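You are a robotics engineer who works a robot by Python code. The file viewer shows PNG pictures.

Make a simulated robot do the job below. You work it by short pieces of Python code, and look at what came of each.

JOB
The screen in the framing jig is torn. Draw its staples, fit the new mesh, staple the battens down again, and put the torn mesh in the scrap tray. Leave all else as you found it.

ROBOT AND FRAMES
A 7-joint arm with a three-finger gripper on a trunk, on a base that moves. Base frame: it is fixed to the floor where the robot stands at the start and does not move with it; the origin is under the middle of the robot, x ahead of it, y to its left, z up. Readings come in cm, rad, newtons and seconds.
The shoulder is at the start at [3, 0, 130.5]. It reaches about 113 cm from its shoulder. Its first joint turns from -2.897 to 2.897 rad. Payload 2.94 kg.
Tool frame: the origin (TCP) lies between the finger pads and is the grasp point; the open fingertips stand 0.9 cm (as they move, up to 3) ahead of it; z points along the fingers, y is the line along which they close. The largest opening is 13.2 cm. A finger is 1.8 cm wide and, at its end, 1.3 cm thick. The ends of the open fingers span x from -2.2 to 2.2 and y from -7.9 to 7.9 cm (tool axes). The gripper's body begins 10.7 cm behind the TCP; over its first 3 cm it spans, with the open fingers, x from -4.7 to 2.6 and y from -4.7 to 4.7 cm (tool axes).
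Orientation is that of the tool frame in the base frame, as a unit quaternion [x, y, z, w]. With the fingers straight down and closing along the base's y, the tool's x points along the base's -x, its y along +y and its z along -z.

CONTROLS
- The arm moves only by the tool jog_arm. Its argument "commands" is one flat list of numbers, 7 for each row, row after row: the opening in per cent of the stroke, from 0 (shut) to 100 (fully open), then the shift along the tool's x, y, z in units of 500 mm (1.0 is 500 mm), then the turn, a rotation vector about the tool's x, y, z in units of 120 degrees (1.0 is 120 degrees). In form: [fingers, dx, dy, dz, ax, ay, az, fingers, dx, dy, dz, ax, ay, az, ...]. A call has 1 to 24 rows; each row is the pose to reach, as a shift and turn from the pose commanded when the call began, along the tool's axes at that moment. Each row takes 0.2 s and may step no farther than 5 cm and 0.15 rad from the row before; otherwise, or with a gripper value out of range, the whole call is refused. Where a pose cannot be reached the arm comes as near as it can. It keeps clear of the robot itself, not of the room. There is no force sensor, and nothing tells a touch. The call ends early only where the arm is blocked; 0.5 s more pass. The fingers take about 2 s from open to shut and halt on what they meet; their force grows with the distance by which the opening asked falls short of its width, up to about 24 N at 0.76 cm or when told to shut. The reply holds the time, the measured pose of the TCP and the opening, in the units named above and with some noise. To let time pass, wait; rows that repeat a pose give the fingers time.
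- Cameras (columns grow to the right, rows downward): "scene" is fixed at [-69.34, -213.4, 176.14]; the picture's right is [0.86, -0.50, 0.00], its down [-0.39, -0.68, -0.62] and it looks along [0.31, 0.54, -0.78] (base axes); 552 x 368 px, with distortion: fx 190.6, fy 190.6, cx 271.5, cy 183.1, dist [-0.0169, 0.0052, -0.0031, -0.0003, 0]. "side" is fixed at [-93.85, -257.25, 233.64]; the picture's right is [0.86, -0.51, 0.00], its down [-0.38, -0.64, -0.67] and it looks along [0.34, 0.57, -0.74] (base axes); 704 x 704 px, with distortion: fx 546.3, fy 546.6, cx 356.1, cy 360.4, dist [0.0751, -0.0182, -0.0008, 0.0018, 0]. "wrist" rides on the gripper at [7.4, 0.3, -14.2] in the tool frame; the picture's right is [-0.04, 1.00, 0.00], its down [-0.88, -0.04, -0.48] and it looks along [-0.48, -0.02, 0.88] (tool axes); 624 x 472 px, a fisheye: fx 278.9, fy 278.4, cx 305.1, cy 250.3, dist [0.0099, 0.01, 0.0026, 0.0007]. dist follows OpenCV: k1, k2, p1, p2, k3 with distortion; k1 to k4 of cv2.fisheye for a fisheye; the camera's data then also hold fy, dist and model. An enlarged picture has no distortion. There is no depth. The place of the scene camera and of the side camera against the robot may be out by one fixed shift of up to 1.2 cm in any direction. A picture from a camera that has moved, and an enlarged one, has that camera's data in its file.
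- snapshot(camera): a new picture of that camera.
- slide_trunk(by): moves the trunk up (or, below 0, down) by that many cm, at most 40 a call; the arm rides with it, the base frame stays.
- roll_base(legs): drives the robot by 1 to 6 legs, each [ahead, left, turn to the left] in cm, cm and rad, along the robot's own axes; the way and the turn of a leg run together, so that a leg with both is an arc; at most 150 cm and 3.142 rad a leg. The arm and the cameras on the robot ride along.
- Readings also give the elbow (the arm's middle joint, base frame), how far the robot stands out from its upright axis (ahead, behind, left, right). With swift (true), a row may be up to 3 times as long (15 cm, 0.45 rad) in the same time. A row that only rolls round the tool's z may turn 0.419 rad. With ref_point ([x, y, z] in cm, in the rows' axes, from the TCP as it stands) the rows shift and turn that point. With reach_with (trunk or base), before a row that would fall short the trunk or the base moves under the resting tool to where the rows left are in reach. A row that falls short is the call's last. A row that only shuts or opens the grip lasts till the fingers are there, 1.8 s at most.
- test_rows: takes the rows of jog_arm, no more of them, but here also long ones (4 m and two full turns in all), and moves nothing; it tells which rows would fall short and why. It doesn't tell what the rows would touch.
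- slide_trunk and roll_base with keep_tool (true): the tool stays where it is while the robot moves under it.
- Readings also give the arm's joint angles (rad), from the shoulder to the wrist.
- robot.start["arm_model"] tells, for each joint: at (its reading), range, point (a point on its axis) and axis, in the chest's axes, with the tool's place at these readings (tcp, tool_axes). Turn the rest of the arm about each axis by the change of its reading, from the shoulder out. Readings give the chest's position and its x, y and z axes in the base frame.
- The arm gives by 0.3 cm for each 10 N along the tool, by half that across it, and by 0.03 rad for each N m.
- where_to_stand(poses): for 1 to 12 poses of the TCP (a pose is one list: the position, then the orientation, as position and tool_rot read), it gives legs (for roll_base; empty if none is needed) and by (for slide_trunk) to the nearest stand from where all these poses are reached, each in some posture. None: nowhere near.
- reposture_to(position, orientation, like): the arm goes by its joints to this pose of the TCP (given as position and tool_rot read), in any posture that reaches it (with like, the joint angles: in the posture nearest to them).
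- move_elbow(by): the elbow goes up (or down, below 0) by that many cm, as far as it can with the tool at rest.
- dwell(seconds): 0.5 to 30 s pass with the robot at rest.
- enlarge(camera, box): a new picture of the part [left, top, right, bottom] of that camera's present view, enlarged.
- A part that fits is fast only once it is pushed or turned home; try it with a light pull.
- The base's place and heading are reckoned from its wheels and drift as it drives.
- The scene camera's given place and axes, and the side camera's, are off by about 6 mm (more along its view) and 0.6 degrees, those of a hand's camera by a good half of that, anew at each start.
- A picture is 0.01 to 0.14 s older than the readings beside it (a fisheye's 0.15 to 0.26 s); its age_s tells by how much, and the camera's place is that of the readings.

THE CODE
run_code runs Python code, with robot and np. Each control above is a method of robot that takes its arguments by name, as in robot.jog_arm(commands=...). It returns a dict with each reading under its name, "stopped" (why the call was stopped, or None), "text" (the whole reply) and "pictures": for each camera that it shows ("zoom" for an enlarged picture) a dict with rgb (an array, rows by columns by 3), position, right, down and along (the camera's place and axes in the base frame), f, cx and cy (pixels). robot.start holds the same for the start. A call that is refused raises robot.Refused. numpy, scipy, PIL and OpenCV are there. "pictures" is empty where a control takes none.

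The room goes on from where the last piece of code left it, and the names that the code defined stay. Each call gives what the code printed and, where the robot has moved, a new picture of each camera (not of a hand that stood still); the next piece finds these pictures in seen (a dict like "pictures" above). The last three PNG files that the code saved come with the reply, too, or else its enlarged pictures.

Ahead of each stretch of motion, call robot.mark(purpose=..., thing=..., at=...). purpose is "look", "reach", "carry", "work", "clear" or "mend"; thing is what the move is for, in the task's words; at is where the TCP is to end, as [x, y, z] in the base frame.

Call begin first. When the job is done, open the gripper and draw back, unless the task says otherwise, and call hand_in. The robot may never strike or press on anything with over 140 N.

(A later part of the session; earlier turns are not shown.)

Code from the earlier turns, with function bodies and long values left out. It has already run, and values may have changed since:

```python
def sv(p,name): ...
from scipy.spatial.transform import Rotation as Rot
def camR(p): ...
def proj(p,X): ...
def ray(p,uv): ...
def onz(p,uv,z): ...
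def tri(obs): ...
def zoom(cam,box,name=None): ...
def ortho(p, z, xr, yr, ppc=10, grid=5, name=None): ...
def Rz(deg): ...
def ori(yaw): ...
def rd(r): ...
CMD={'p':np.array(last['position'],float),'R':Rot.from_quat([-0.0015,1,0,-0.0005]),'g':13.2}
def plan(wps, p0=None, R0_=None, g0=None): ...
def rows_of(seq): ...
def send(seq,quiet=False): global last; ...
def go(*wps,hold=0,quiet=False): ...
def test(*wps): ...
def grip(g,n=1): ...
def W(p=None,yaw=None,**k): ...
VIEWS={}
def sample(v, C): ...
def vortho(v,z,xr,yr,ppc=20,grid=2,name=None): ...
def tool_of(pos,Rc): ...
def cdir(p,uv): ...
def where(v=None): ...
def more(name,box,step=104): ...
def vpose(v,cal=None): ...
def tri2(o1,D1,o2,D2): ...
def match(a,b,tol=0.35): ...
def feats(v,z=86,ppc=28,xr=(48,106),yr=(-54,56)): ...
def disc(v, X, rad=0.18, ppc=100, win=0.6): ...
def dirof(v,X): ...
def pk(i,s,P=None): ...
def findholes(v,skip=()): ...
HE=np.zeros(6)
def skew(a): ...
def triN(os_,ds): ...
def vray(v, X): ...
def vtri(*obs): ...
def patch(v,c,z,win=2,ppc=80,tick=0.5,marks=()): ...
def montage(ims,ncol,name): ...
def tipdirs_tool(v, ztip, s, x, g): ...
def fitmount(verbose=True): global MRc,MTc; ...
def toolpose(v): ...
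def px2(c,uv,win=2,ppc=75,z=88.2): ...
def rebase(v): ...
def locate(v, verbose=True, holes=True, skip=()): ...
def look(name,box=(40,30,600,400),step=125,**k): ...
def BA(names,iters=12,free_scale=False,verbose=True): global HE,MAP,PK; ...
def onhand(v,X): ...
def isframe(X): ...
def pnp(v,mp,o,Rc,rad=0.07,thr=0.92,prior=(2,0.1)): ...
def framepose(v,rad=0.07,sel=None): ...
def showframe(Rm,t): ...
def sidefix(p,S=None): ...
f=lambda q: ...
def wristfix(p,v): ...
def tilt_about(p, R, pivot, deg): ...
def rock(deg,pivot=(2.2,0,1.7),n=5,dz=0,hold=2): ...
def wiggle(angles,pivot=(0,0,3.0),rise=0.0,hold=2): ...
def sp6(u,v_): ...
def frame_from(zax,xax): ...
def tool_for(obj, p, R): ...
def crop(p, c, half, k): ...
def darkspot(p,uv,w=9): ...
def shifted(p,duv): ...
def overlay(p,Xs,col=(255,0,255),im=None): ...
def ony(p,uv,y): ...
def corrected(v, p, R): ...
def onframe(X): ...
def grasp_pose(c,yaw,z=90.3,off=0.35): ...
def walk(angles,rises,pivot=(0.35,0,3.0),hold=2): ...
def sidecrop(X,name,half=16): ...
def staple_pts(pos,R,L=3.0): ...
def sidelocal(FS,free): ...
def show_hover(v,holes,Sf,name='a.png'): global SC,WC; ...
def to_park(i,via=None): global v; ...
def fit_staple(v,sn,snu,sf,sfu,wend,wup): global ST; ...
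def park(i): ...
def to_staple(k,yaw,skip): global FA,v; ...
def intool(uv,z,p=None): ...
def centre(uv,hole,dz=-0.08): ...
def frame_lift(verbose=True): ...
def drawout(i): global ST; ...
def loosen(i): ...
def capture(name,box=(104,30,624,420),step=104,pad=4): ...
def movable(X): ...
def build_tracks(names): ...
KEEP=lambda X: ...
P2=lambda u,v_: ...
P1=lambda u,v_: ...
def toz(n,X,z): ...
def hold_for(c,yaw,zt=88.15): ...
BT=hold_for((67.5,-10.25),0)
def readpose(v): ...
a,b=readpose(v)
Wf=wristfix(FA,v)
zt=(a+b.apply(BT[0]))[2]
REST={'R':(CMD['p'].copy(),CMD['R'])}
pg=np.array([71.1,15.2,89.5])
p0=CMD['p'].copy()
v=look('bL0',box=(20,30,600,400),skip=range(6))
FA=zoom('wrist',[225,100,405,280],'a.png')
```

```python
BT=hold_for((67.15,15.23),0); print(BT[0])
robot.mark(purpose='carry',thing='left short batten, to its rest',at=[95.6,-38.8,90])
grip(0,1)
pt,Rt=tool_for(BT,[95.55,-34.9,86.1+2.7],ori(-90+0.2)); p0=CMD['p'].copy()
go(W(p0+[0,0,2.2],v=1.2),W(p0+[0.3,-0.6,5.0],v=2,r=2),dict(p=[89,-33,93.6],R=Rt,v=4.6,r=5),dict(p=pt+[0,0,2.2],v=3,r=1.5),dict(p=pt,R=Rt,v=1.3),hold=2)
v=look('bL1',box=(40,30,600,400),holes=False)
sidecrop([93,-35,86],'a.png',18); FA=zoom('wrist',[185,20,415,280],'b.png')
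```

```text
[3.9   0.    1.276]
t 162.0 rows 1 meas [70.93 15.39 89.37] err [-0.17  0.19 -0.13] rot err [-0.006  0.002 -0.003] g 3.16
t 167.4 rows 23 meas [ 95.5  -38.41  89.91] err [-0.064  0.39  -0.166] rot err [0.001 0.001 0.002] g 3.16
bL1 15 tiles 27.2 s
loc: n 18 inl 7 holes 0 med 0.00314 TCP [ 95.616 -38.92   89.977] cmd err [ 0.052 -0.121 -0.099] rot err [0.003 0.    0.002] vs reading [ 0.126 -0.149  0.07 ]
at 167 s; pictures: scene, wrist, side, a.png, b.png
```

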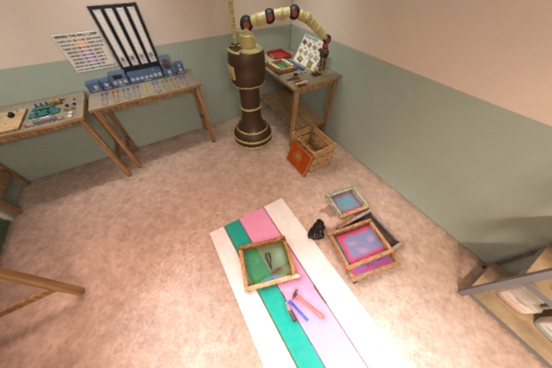

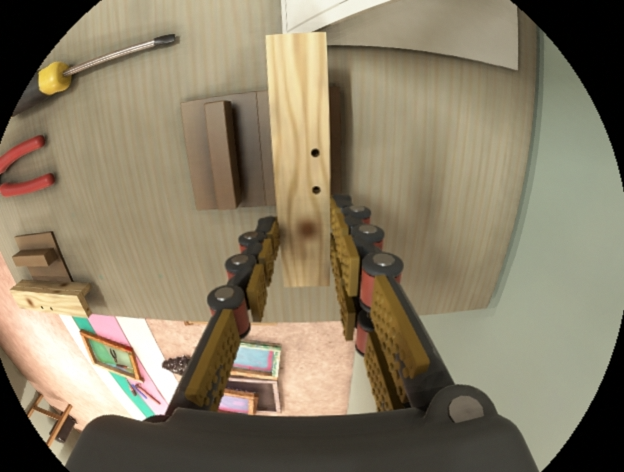

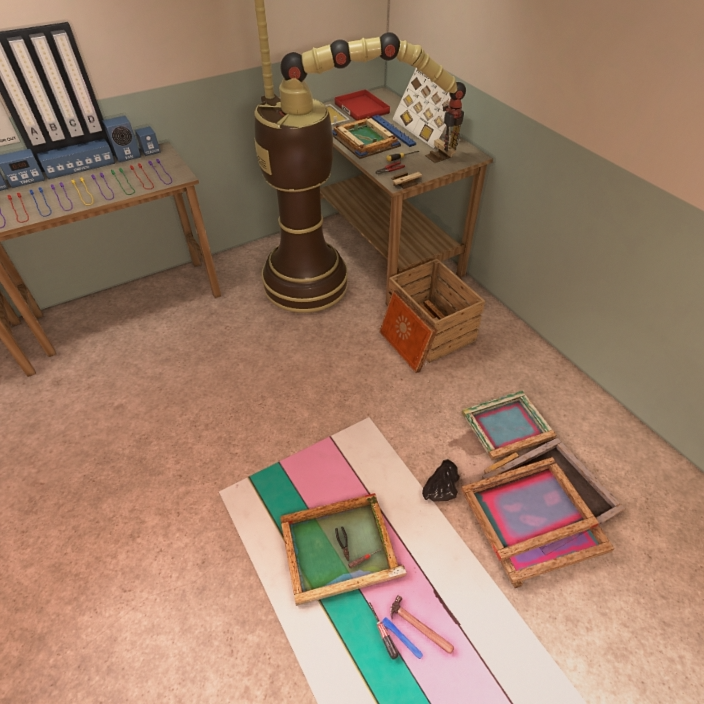

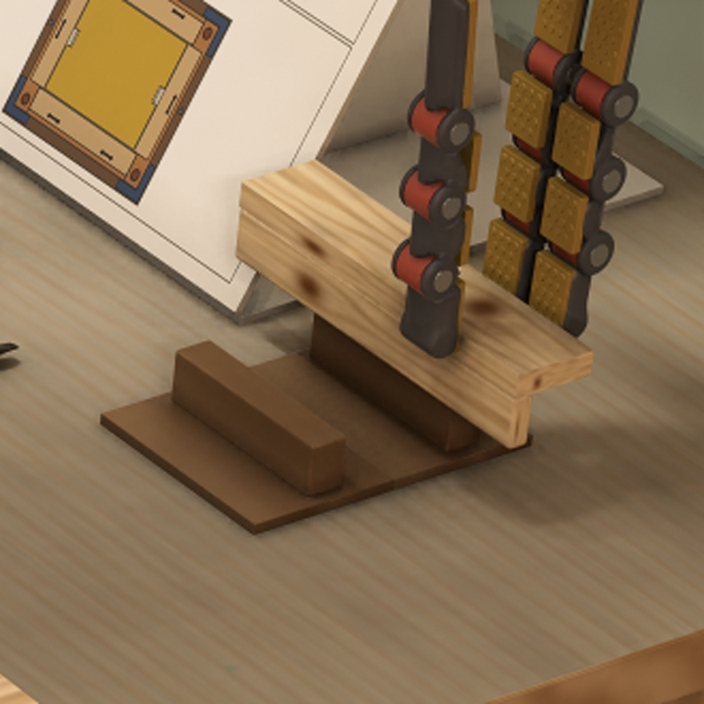

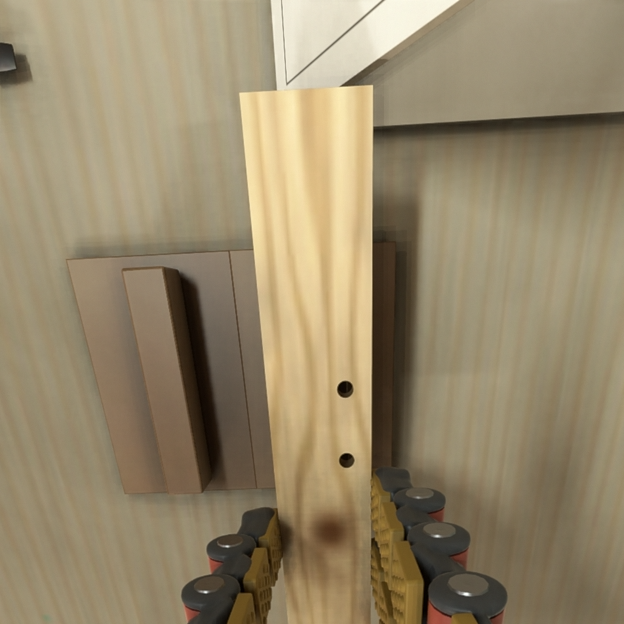

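```python
a,b=readpose(v); print(a); Wf=wristfix(FA,v)
rib=np.array([onz(Wf,uv,85.05) for uv in [(122,269),(163,268),(168,494),(202,492)]]); print(rib)
zt=(a+b.apply(BT[0]))[2]; ed=np.array([onz(Wf,uv,zt) for uv in [(239,93),(373,86)]]); print(ed)
dx=rib[:,0].mean()+6.0-0.28-a[0]; dz=86.1-zt; print(dx,dz)
p0=CMD['p'].copy(); assert abs(dx)<0.5
robot.mark(purpose='carry',thing='left short batten, onto its rest',at=[float(x) for x in p0+[dx,0,dz]])
go(W(p0+[dx,0,-0.3],v=0.5,r=0.2),W(p0+[dx,0,dz],v=0.7))
REST['L']=(CMD['p'].copy(),CMD['R'])
robot.mark(purpose='clear',thing='left short batten on its rest',at=[float(x) for x in CMD['p']+[0,0,4]])
grip(4.6,1)
sidecrop([93,-35,86],'a.png',18)
_=vortho(VIEWS['p5'],88.15,(72,82),(-14,20),ppc=30,name='c.png')
```

```text
[ 95.483 -38.759  89.9  ]
[[ 88.967 -30.196  85.05 ]
 [ 90.345 -30.222  85.05 ]
 [ 88.99  -38.091  85.05 ]
 [ 90.401 -38.055  85.05 ]]
[[ 93.894 -27.028  88.64 ]
 [ 97.05  -27.039  88.64 ]]
-0.0873329419725195 -2.540102388609654
t 169.0 rows 6 meas [ 95.56 -38.6   87.41] err [ 0.084  0.2   -0.126] rot err [ 0.001  0.001 -0.001] g 3.16
t 170.0 rows 1 meas [ 95.52 -38.55  87.26] err [ 0.044  0.25  -0.276] rot err [0.004 0.001 0.002] g 4.61
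at 170 s; pictures: scene, wrist, side, a.png, c.png
```

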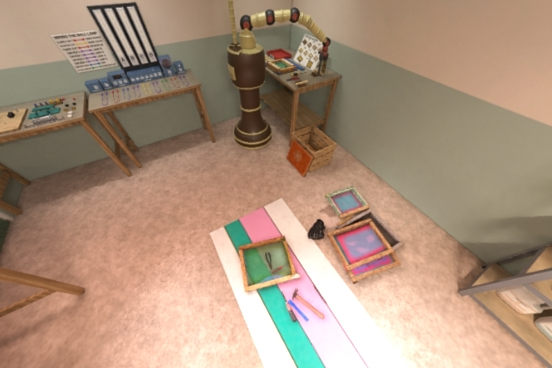

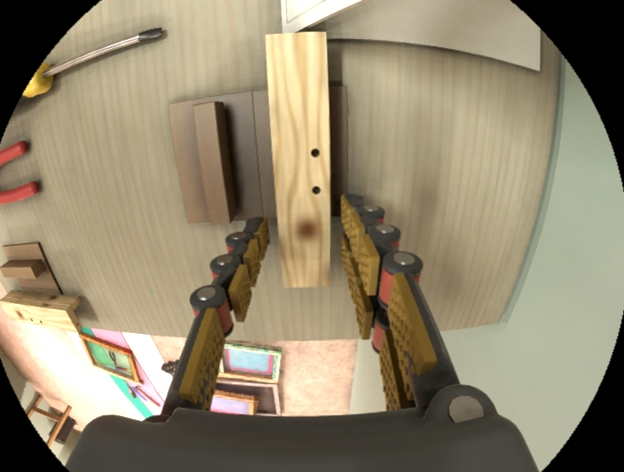

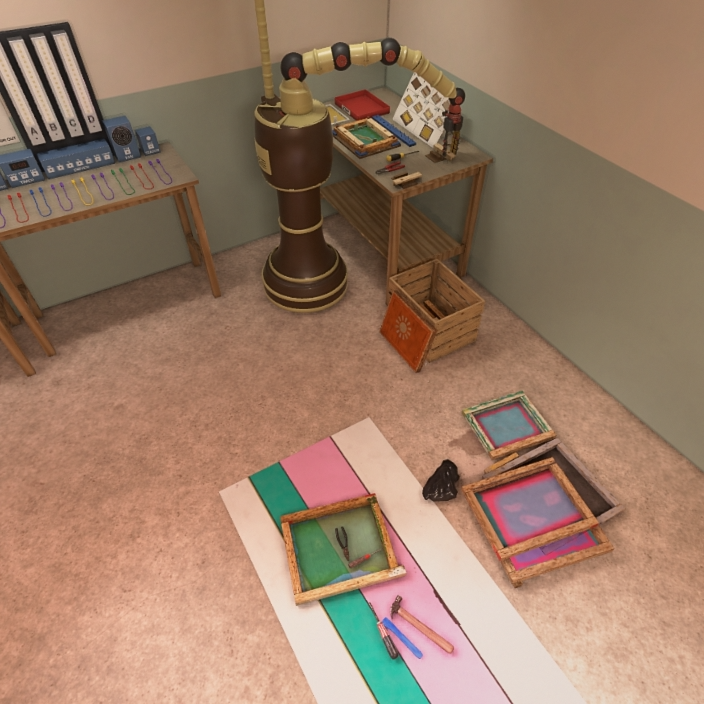

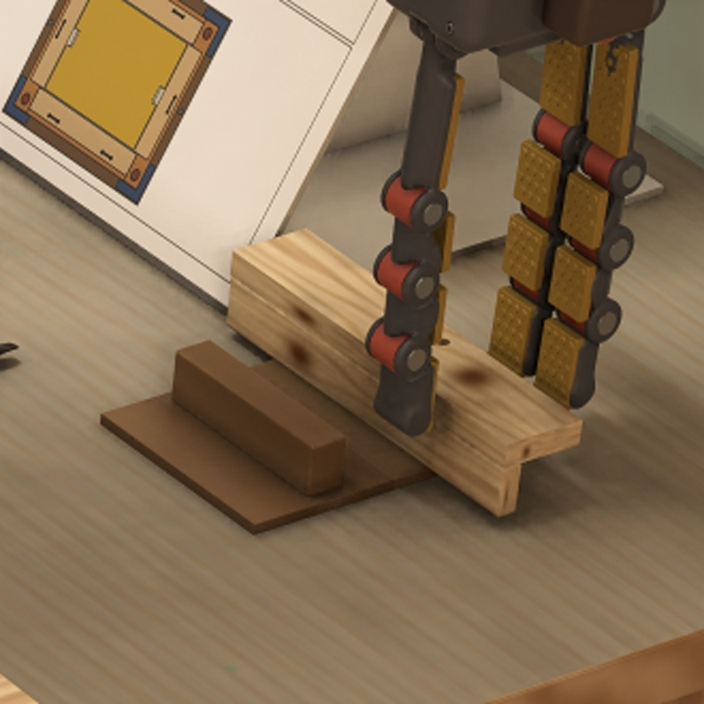

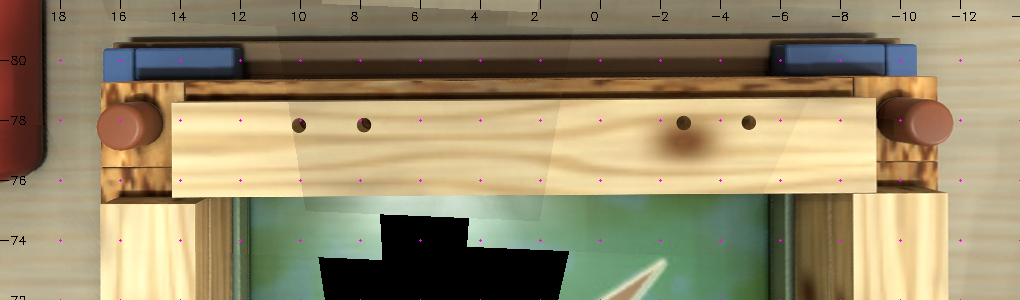

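```python
pg=np.array([77.13,2.6,89.52]); p0=CMD['p'].copy()
robot.mark(purpose='reach',thing='far long batten',at=[float(x) for x in pg])
go(W(p0+[0,0,2.2],v=1.6),W([p0[0]-2,p0[1]+0.5,93],v=3,r=2.5),W([85,-26,93.6],v=4.6,r=5),W(pg+[0,-1,4.0],-89.65,g=4.6,v=4.8,r=2.5),W(pg+[0,0,2],v=1.5),W(pg,v=1.3),hold=2)
v=look('bF0',box=(20,30,600,400),skip=range(6))
_=vortho(v,88.15,(68,84),(-12,20),ppc=32,name='c.png')
```

```text
t 174.7 rows 19 meas [77.03  2.85 89.37] err [-0.1   0.25 -0.15] rot err [ 0.003  0.003 -0.003] g 4.61
bF0 15 tiles 25.7 s
loc: n 127 inl 96 holes 4 med 0.00051 TCP [77.052  2.588 89.481] cmd err [-0.078 -0.012 -0.039] rot err [ 0.002  0.001 -0.001] vs reading [-0.068  0.07  -0.106]
at 175 s; pictures: scene, wrist, side, c.png
```

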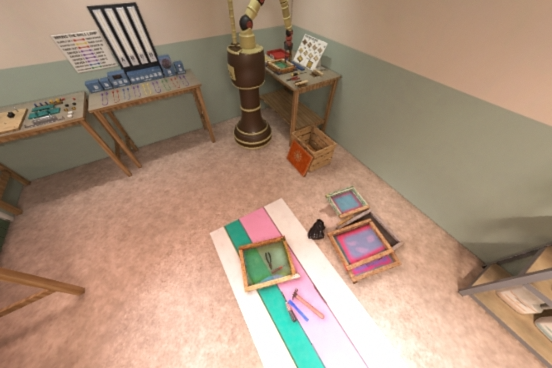

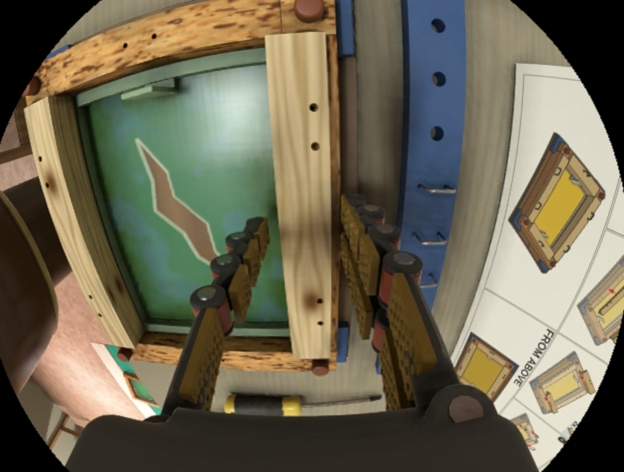

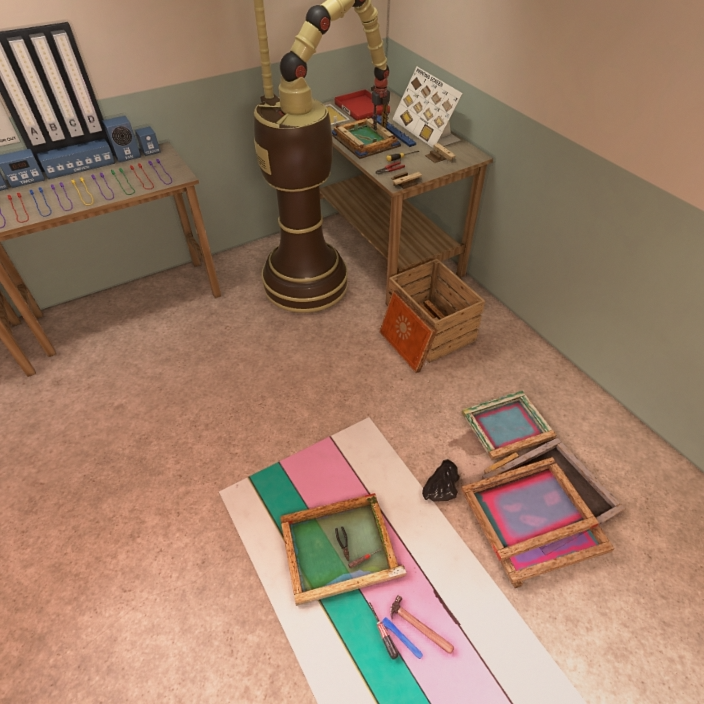

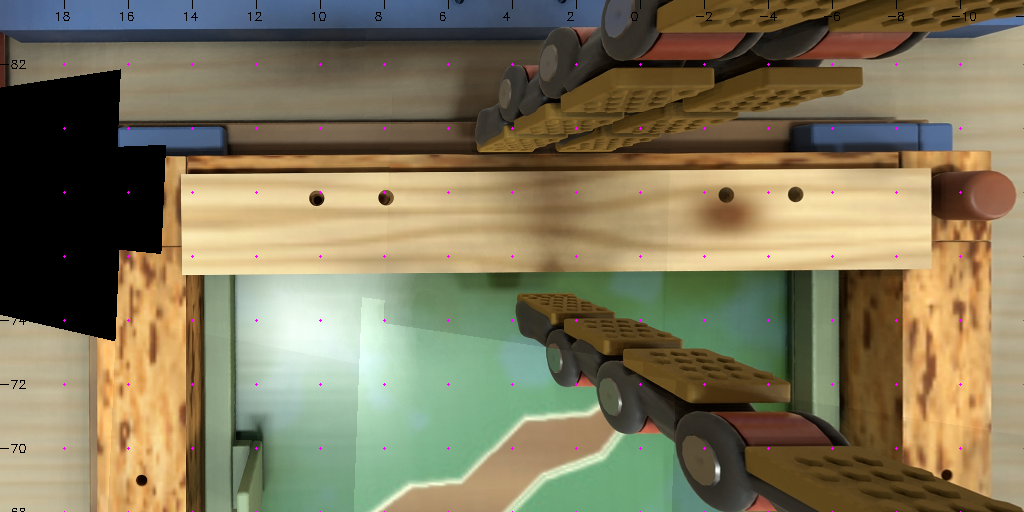

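```python
BTS={'F':hold_for((77.05,2.62),0)}; print(BTS['F'][0])
pt=np.array([89.47,-34.25,87.62]); Rt=ori(-89.8)
robot.mark(purpose='carry',thing='far long batten, to its rest',at=[float(x) for x in pt])
grip(0,1); p0=CMD['p'].copy()
go(W(p0+[0,0,2.4],v=1.1),W(p0+[0,-0.6,5.0],v=2,r=2),dict(p=[88.5,-31,93.8],R=Rt,v=4.6,r=4),dict(p=pt+[0,0,3.2],v=2.5,r=1.0),dict(p=pt,R=Rt,v=0.9))
REST['F']=(CMD['p'].copy(),CMD['R'])
sidecrop([90,-35,86],'a.png',20); FA=zoom('wrist',[185,20,415,280],'b.png')
```

```text
[ 0.03  -0.     1.331]
t 175.8 rows 1 meas [77.03  2.82 89.41] err [-0.1   0.22 -0.11] rot err [-0.003  0.003 -0.   ] g 3.19
t 179.8 rows 18 meas [ 89.45 -34.1   87.4 ] err [-0.02  0.15 -0.22] rot err [-0.001  0.001  0.002] g 3.19
at 180 s; pictures: scene, wrist, side, a.png, b.png
```

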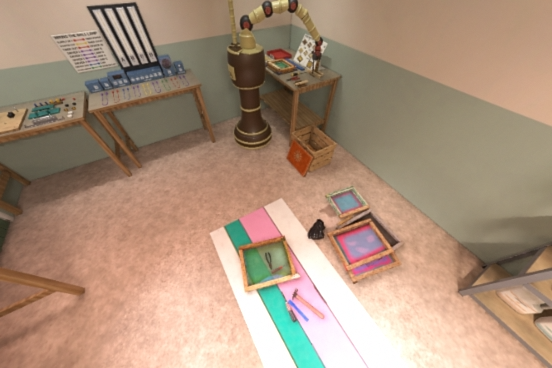

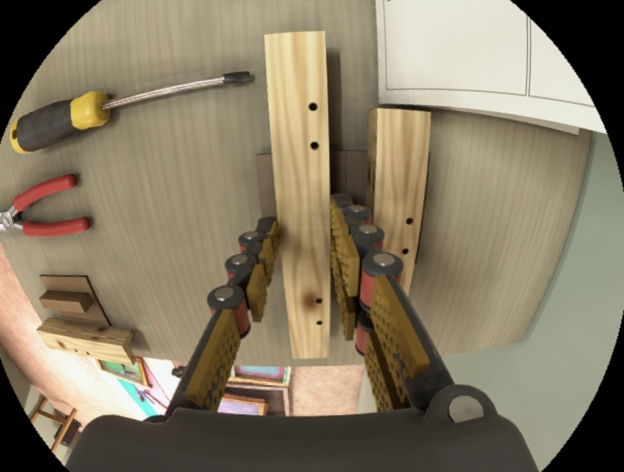

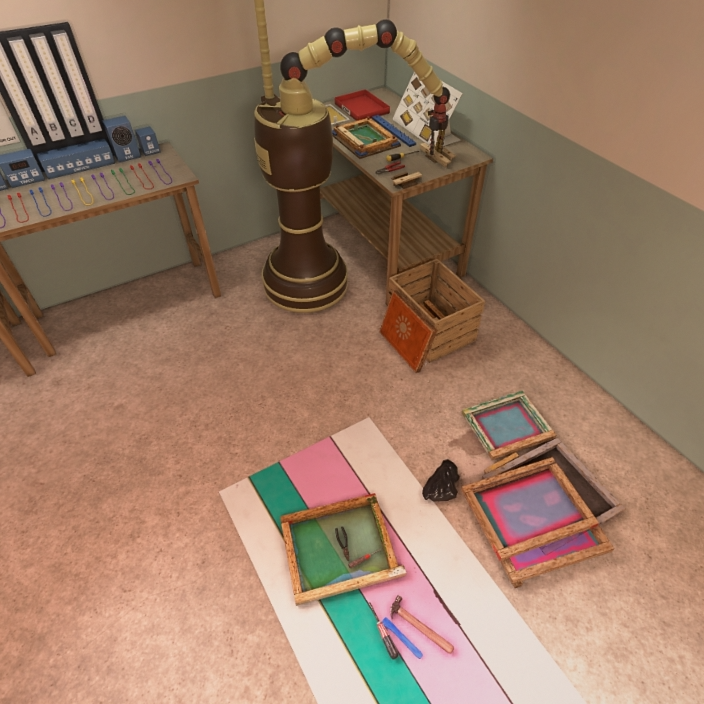

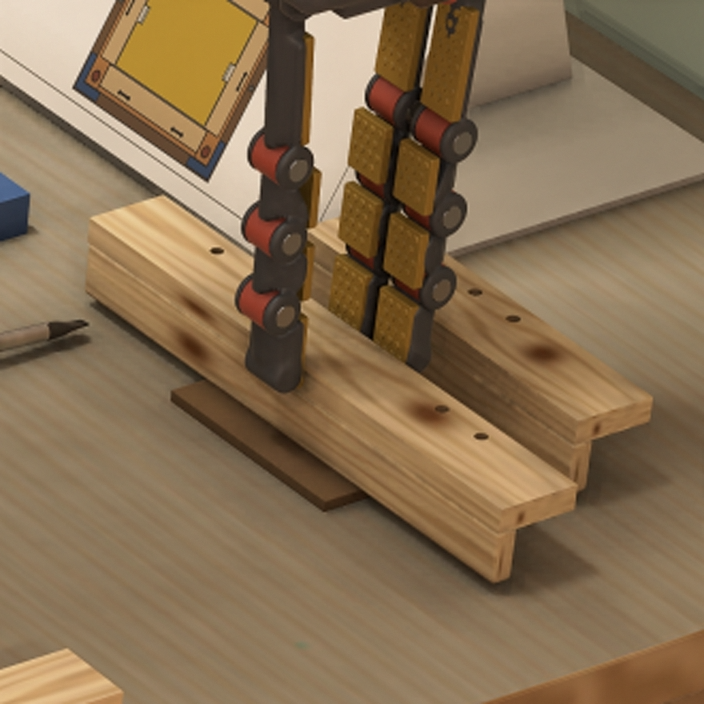

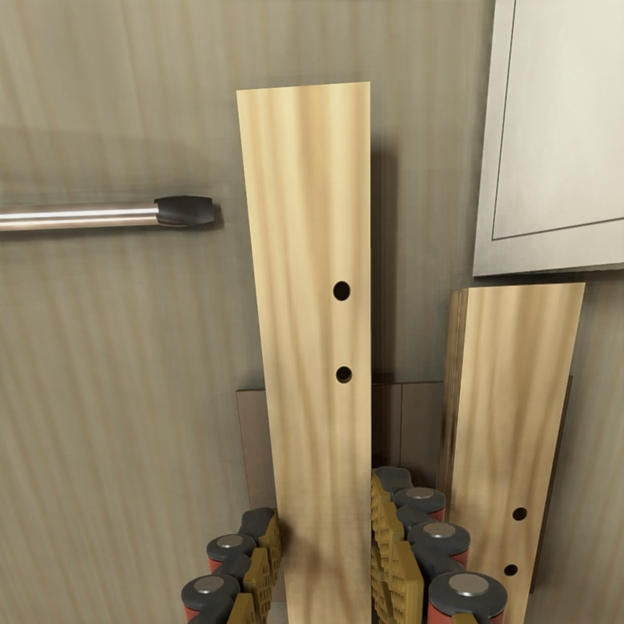

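```python
robot.mark(purpose='clear',thing='far long batten on its rest',at=[float(x) for x in CMD['p']+[0,0,4]])
grip(4.6,1)
pg=np.array([57.83,2.62,89.52]); p0=CMD['p'].copy()
robot.mark(purpose='reach',thing='near long batten',at=[float(x) for x in pg])
go(W(p0+[0,0,2.2],v=1.6),W([p0[0]-1,p0[1]+1,93.4],v=3,r=3),W(pg+[1,-1,4.0],-89.65,g=4.6,v=4.8,r=2.5),W(pg+[0,0,2],v=1.5),W(pg,v=1.3),hold=2)
v=look('bN0',box=(20,20,600,400),skip=range(6))
_=vortho(v,88.15,(52,82),(-14,20),ppc=32,name='c.png')
```

```text
t 181.4 rows 1 meas [ 89.5  -34.01  87.44] err [ 0.03  0.24 -0.18] rot err [ 0.001  0.004 -0.001] g 4.61
t 186.1 rows 19 meas [57.8   2.82 89.36] err [-0.03  0.2  -0.16] rot err [-0.001  0.004 -0.002] g 4.61
bN0 20 tiles 34.2 s
loc: n 50 inl 41 holes 2 med 0.00041 TCP [57.782  2.609 89.518] cmd err [-0.048 -0.011 -0.002] rot err [0.001 0.003 0.001] vs reading [-0.029 -0.004  0.037]
at 186 s; pictures: scene, wrist, side, c.png
```

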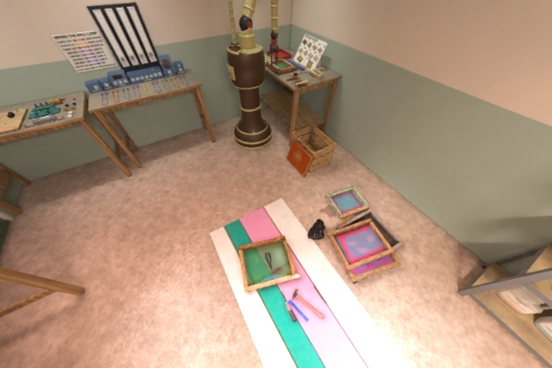

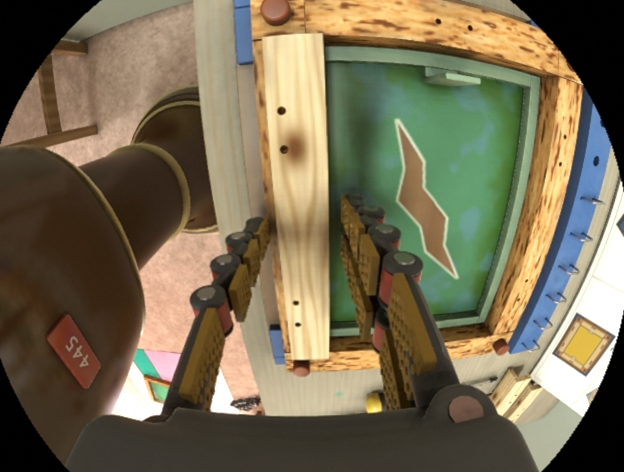

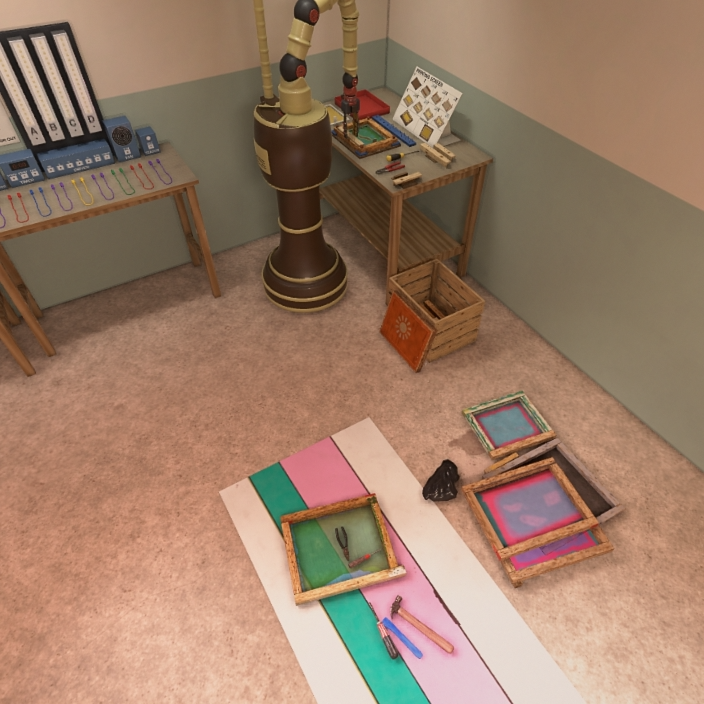

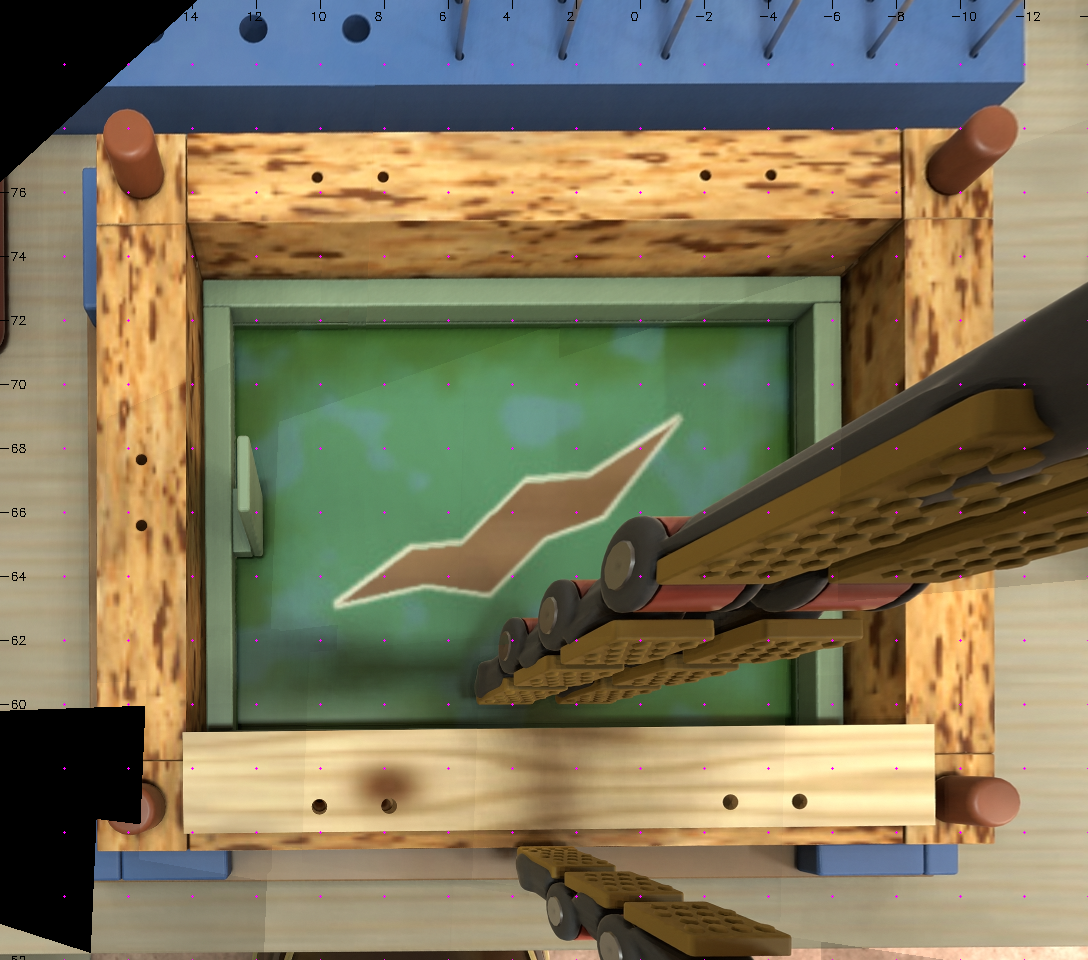

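```python
BTS['N']=hold_for((57.68,2.55),0); print(BTS['N'][0])
pt=np.array([62.0,-41.92,87.7]); Rt=ori(0.1)
robot.mark(purpose='carry',thing='near long batten, to its rest',at=[float(x) for x in pt])
grip(0,1); p0=CMD['p'].copy()
go(W(p0+[0,0,2.4],v=1.1),W(p0+[0.2,-0.6,5.0],v=2,r=2),dict(p=[62,-39,93.8],R=Rt,v=4.6,r=3),dict(p=pt+[0,0,3.2],v=2.5,r=1.0),dict(p=pt,R=Rt,v=0.9))
REST['N']=(CMD['p'].copy(),CMD['R'])
sidecrop([60,-44,86],'a.png',20); FA=zoom('wrist',[185,20,415,280],'b.png'); SM=zoom('side',[330,105,405,165],'c.png')
```

```text
[-0.06  -0.     1.368]
t 187.3 rows 1 meas [57.74  2.84 89.36] err [-0.09  0.22 -0.16] rot err [-0.001  0.007 -0.002] g 3.2
t 192.6 rows 22 meas [ 61.96 -41.8   87.58] err [-0.04  0.12 -0.12] rot err [ 0.006  0.004 -0.002] g 3.2
at 193 s; pictures: scene, wrist, side, a.png, b.png, c.png
```

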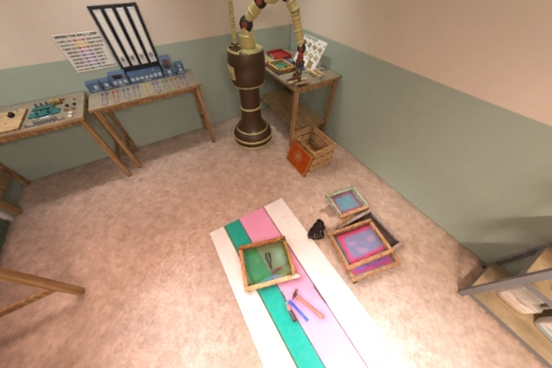

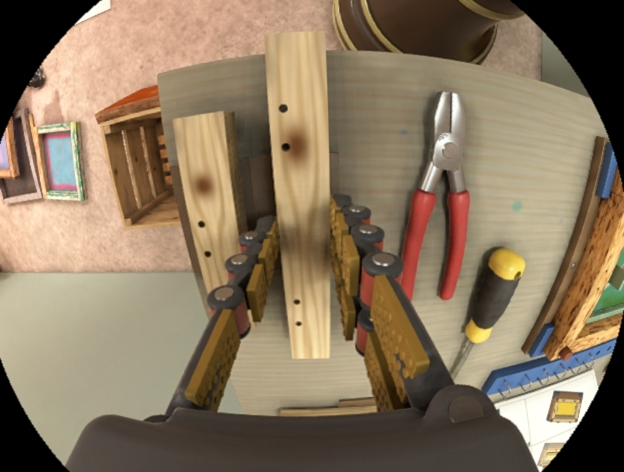

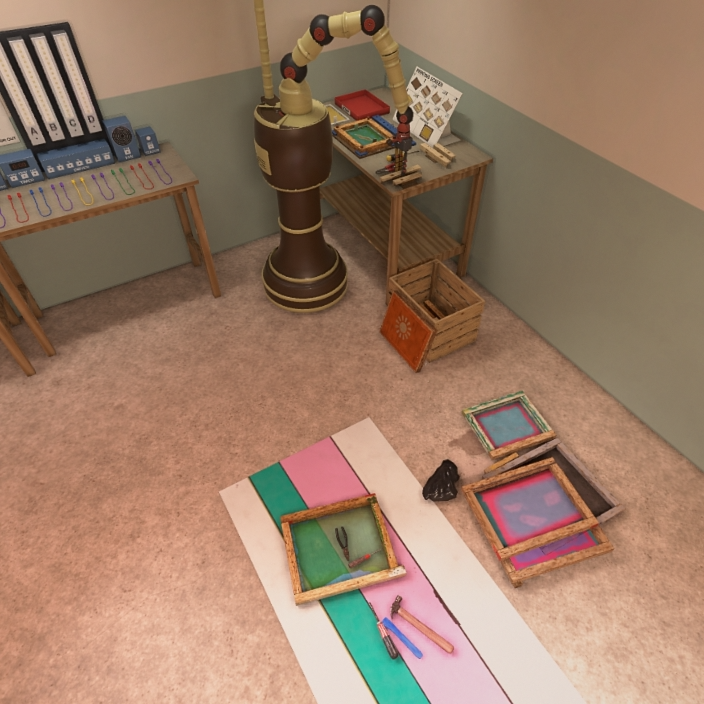

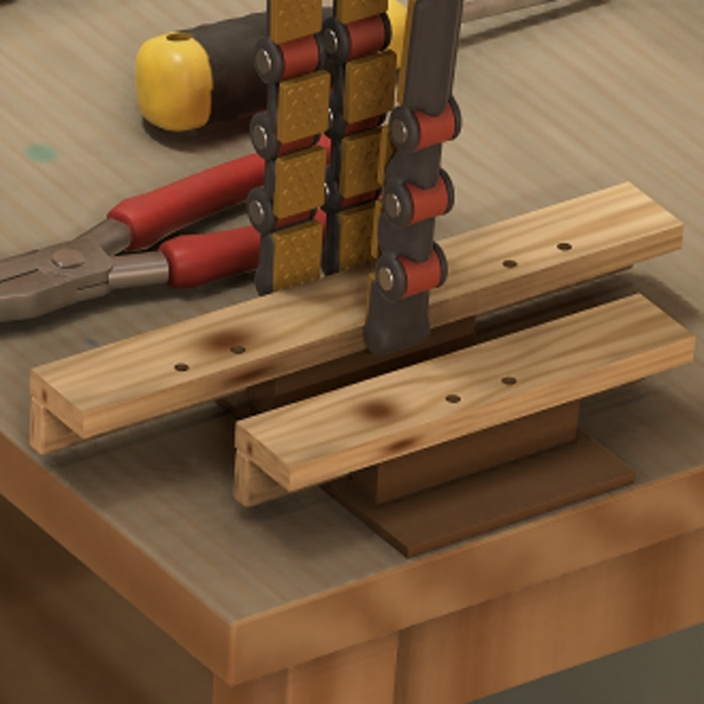

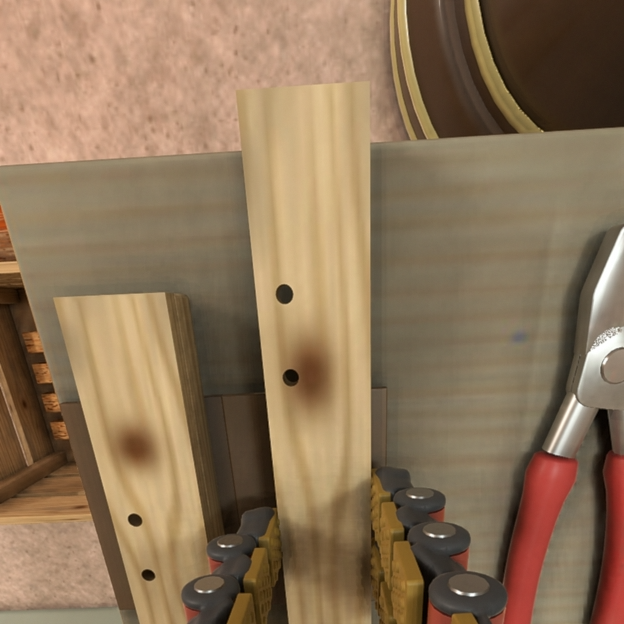

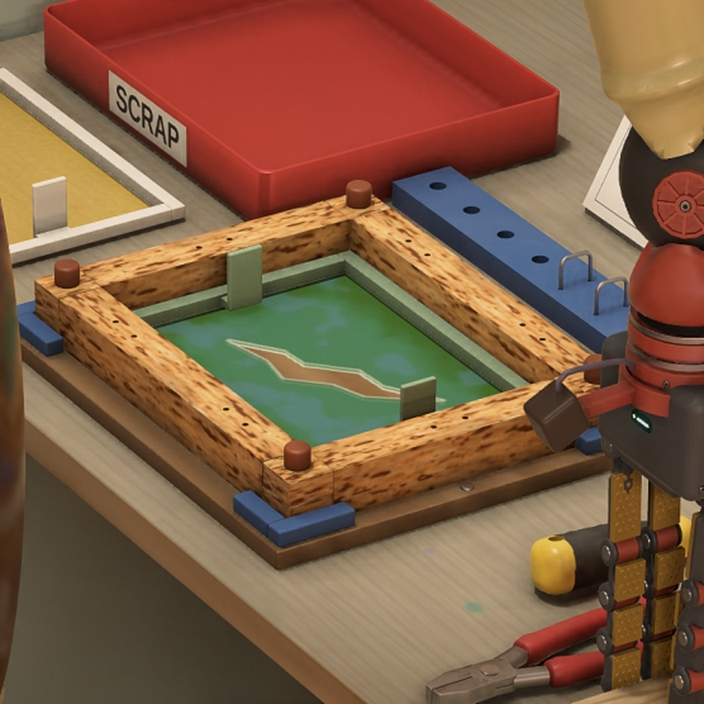

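```python
_=vortho(VIEWS['gL0'],86.5,(68,104),(18,60),ppc=20,name='a.png')
_=vortho(VIEWS['h1'],86.5,(68,104),(18,60),ppc=20,name='b.png')
STR=zoom('side',[330,80,396,125],'c.png')
```

```text
at 193 s; pictures: a.png, b.png, c.png
```

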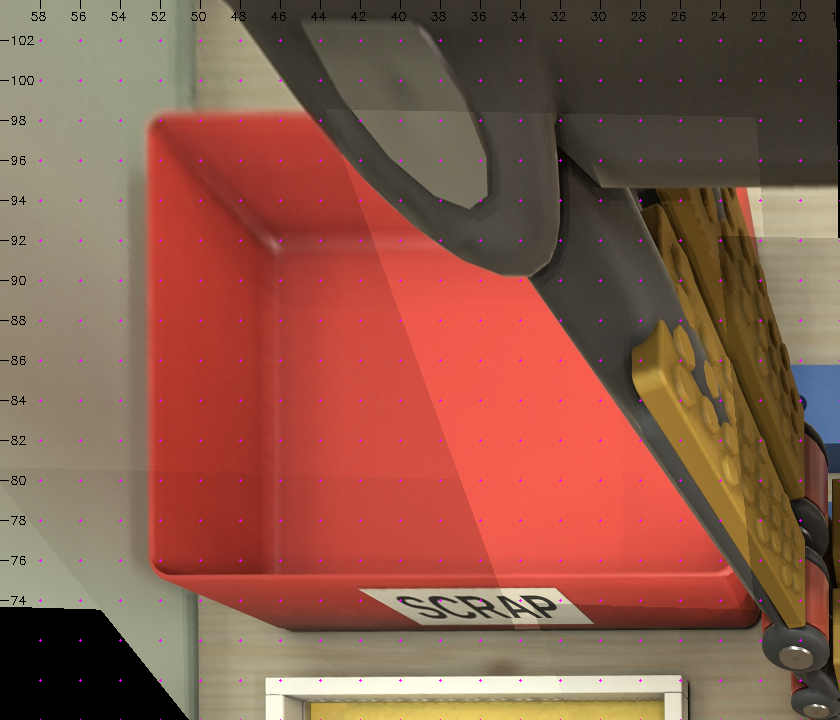

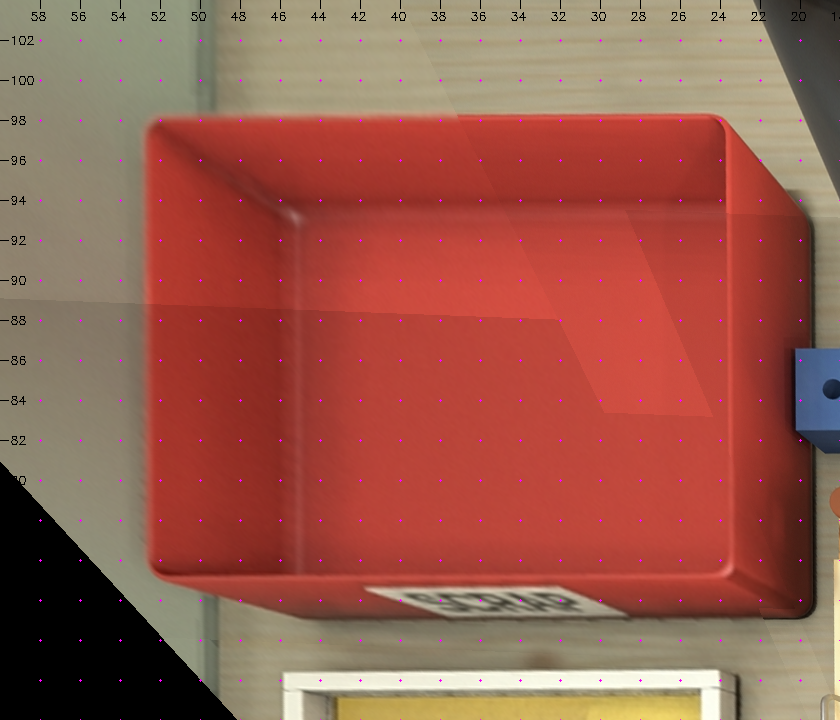

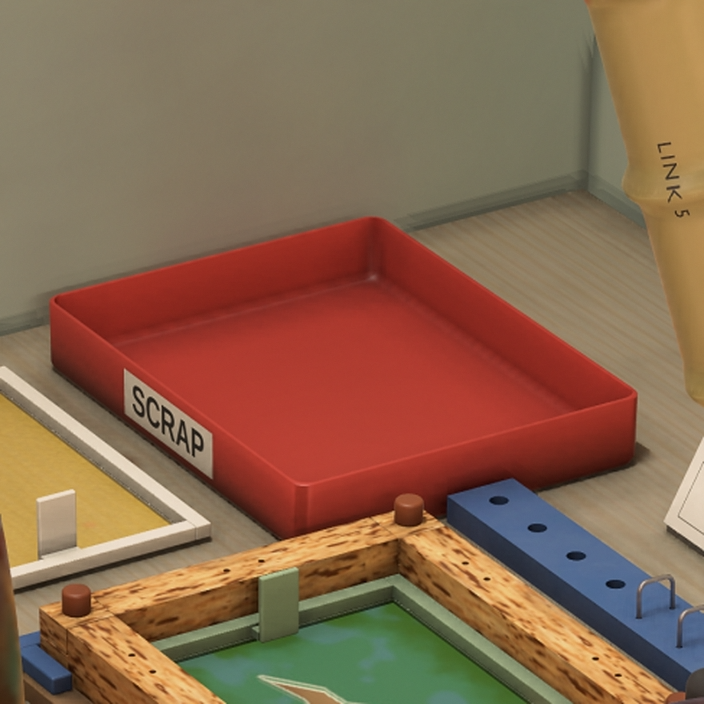

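```python
robot.mark(purpose='clear',thing='near long batten on its rest',at=[float(x) for x in CMD['p']+[0,0,4]])
grip(4.4,1)
pg=np.array([67.42,-7.38,90.5]); p0=CMD['p'].copy()
robot.mark(purpose='reach',thing='tab of the torn mesh',at=[67.42,-7.38,88.0])
go(W(p0+[0,0,2.2],v=1.6),W([p0[0]+0.3,p0[1]+1,93.2],v=3,r=3),W(pg+[0,-1,2.7],0.35,g=1.1,v=4.8,r=2.0),W(pg,v=1.3),hold=2)
v=look('m0',box=(20,20,600,400),skip=range(6))
FA=zoom('wrist',[255,170,355,280],'a.png')
_=vortho(v,87.15,(52,82),(-15,20),ppc=32,name='c.png')
montage([patch(v,(67.4,-8),z,win=2.5,ppc=100) for z in (87.9,87.15)],2,'b.png')
```

```text
t 193.6 rows 1 meas [ 61.98 -41.83  87.61] err [-0.02  0.09 -0.09] rot err [ 0.006  0.004 -0.002] g 4.42
t 198.0 rows 15 meas [67.49 -7.18 90.33] err [ 0.07  0.2  -0.17] rot err [-0.     0.006  0.004] g 1.07
m0 20 tiles 36.0 s
loc: n 83 inl 50 holes 4 med 0.00068 TCP [67.499 -7.283 90.441] cmd err [ 0.079  0.097 -0.059] rot err [0.    0.005 0.004] vs reading [0.089 0.05  0.136]
at 198 s; pictures: scene, wrist, side, a.png, c.png, b.png
```

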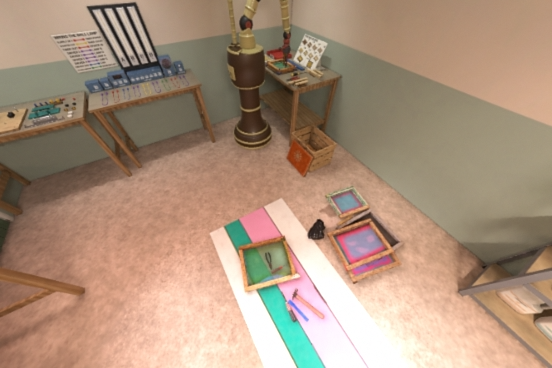

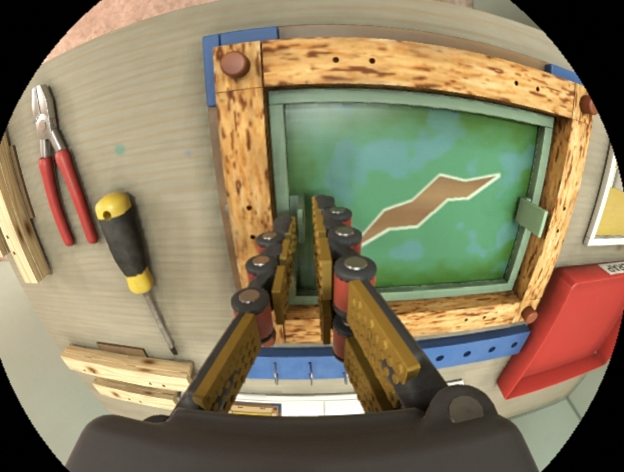

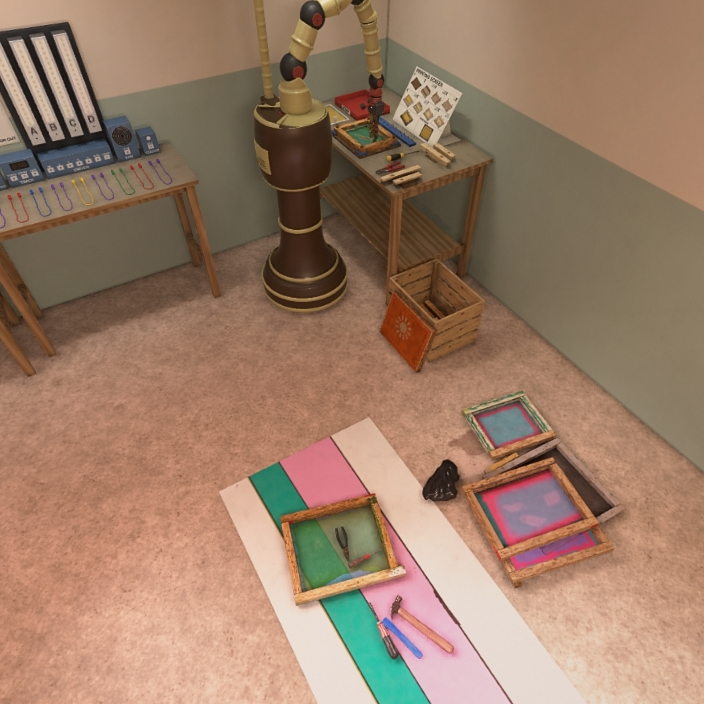

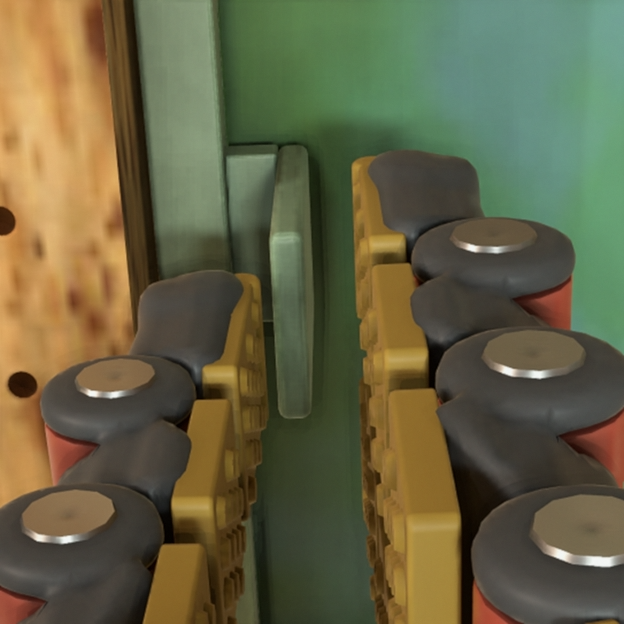

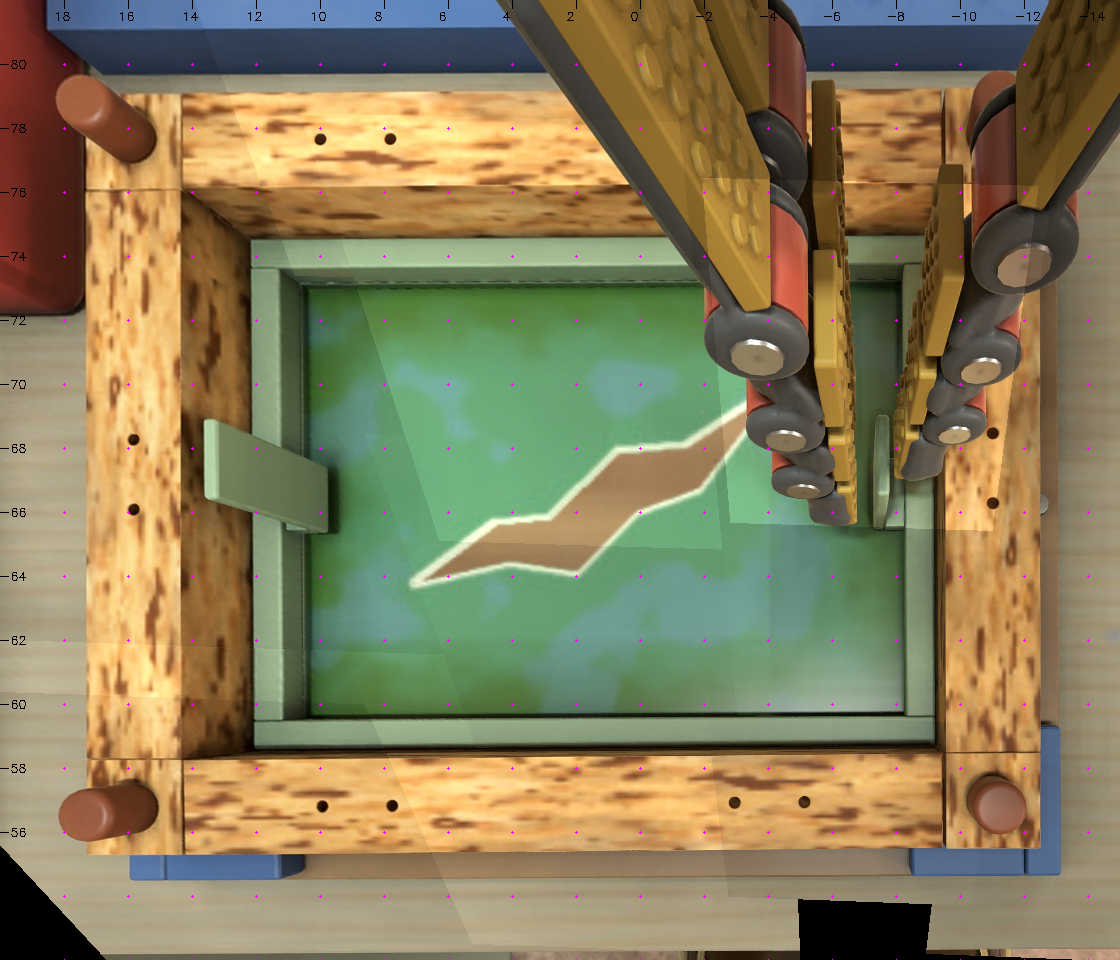

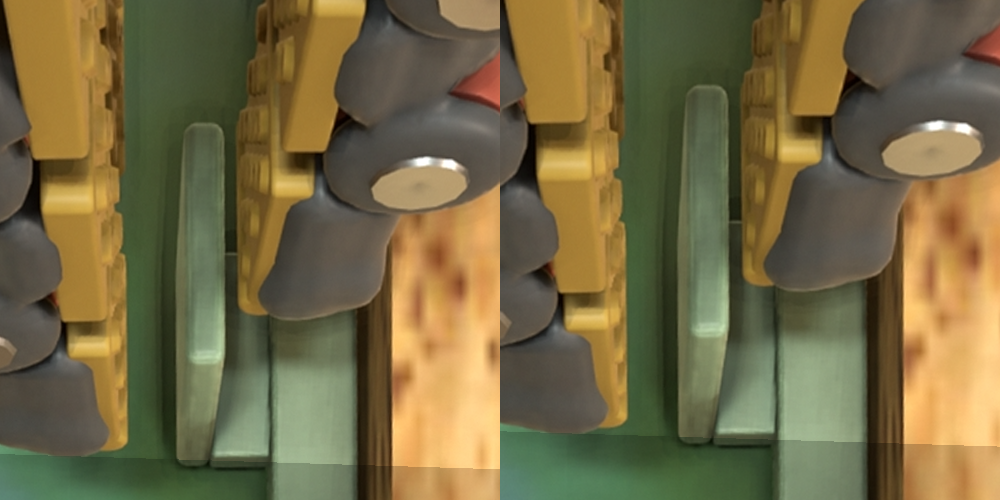

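```python
p0=CMD['p'].copy()
go(W(p0+[-0.04,-0.16,-0.2],v=0.3,r=0.1),W(p0+[-0.04,-0.18,-2.4],v=0.8))
robot.mark(purpose='carry',thing='torn mesh, out of the frame',at=[float(x) for x in p0+[0,-0.27,2]])
send([(p0+[-0.04,-0.26,-2.4],CMD['R'],0.7),(p0+[-0.04,-0.26,-2.4],CMD['R'],0)]); grip(0,1)
MESHGRIP=(CMD['p'].copy(),CMD['R'])
go(W(CMD['p']+[0,0,4.6],v=0.8),hold=2)
frame_lift()
v=look('m1',box=(20,20,600,400),skip=range(6))
SM=zoom('side',[330,100,405,165],'a.png'); FA=zoom('wrist',[255,170,355,280],'b.png')
```

```text
t 199.6 rows 6 meas [67.31 -7.26 87.89] err [-0.07  0.3  -0.21] rot err [-0.     0.006  0.004] g 1.01
t 200.9 rows 2 meas [67.4  -7.52 87.92] err [ 0.02  0.12 -0.18] rot err [0.002 0.006 0.004] g 0.4
t 201.2 rows 1 meas [67.4  -7.52 87.92] err [ 0.02  0.12 -0.18] rot err [0.002 0.006 0.004] g 0.4
t 203.3 rows 10 meas [67.22 -7.4  92.44] err [-0.16  0.24 -0.26] rot err [-0.     0.006  0.004] g 0.4
peg lift {'NR': None, 'FR': -0.02, 'NL': None, 'FL': None}
m1 20 tiles 34.4 s
loc: n 118 inl 93 holes 4 med 0.00046 TCP [67.393 -7.634 92.619] cmd err [ 0.013  0.006 -0.081] rot err [0.    0.006 0.004] vs reading [-0.155  0.004  0.005]
at 203 s; pictures: scene, wrist, side, a.png, b.png
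```

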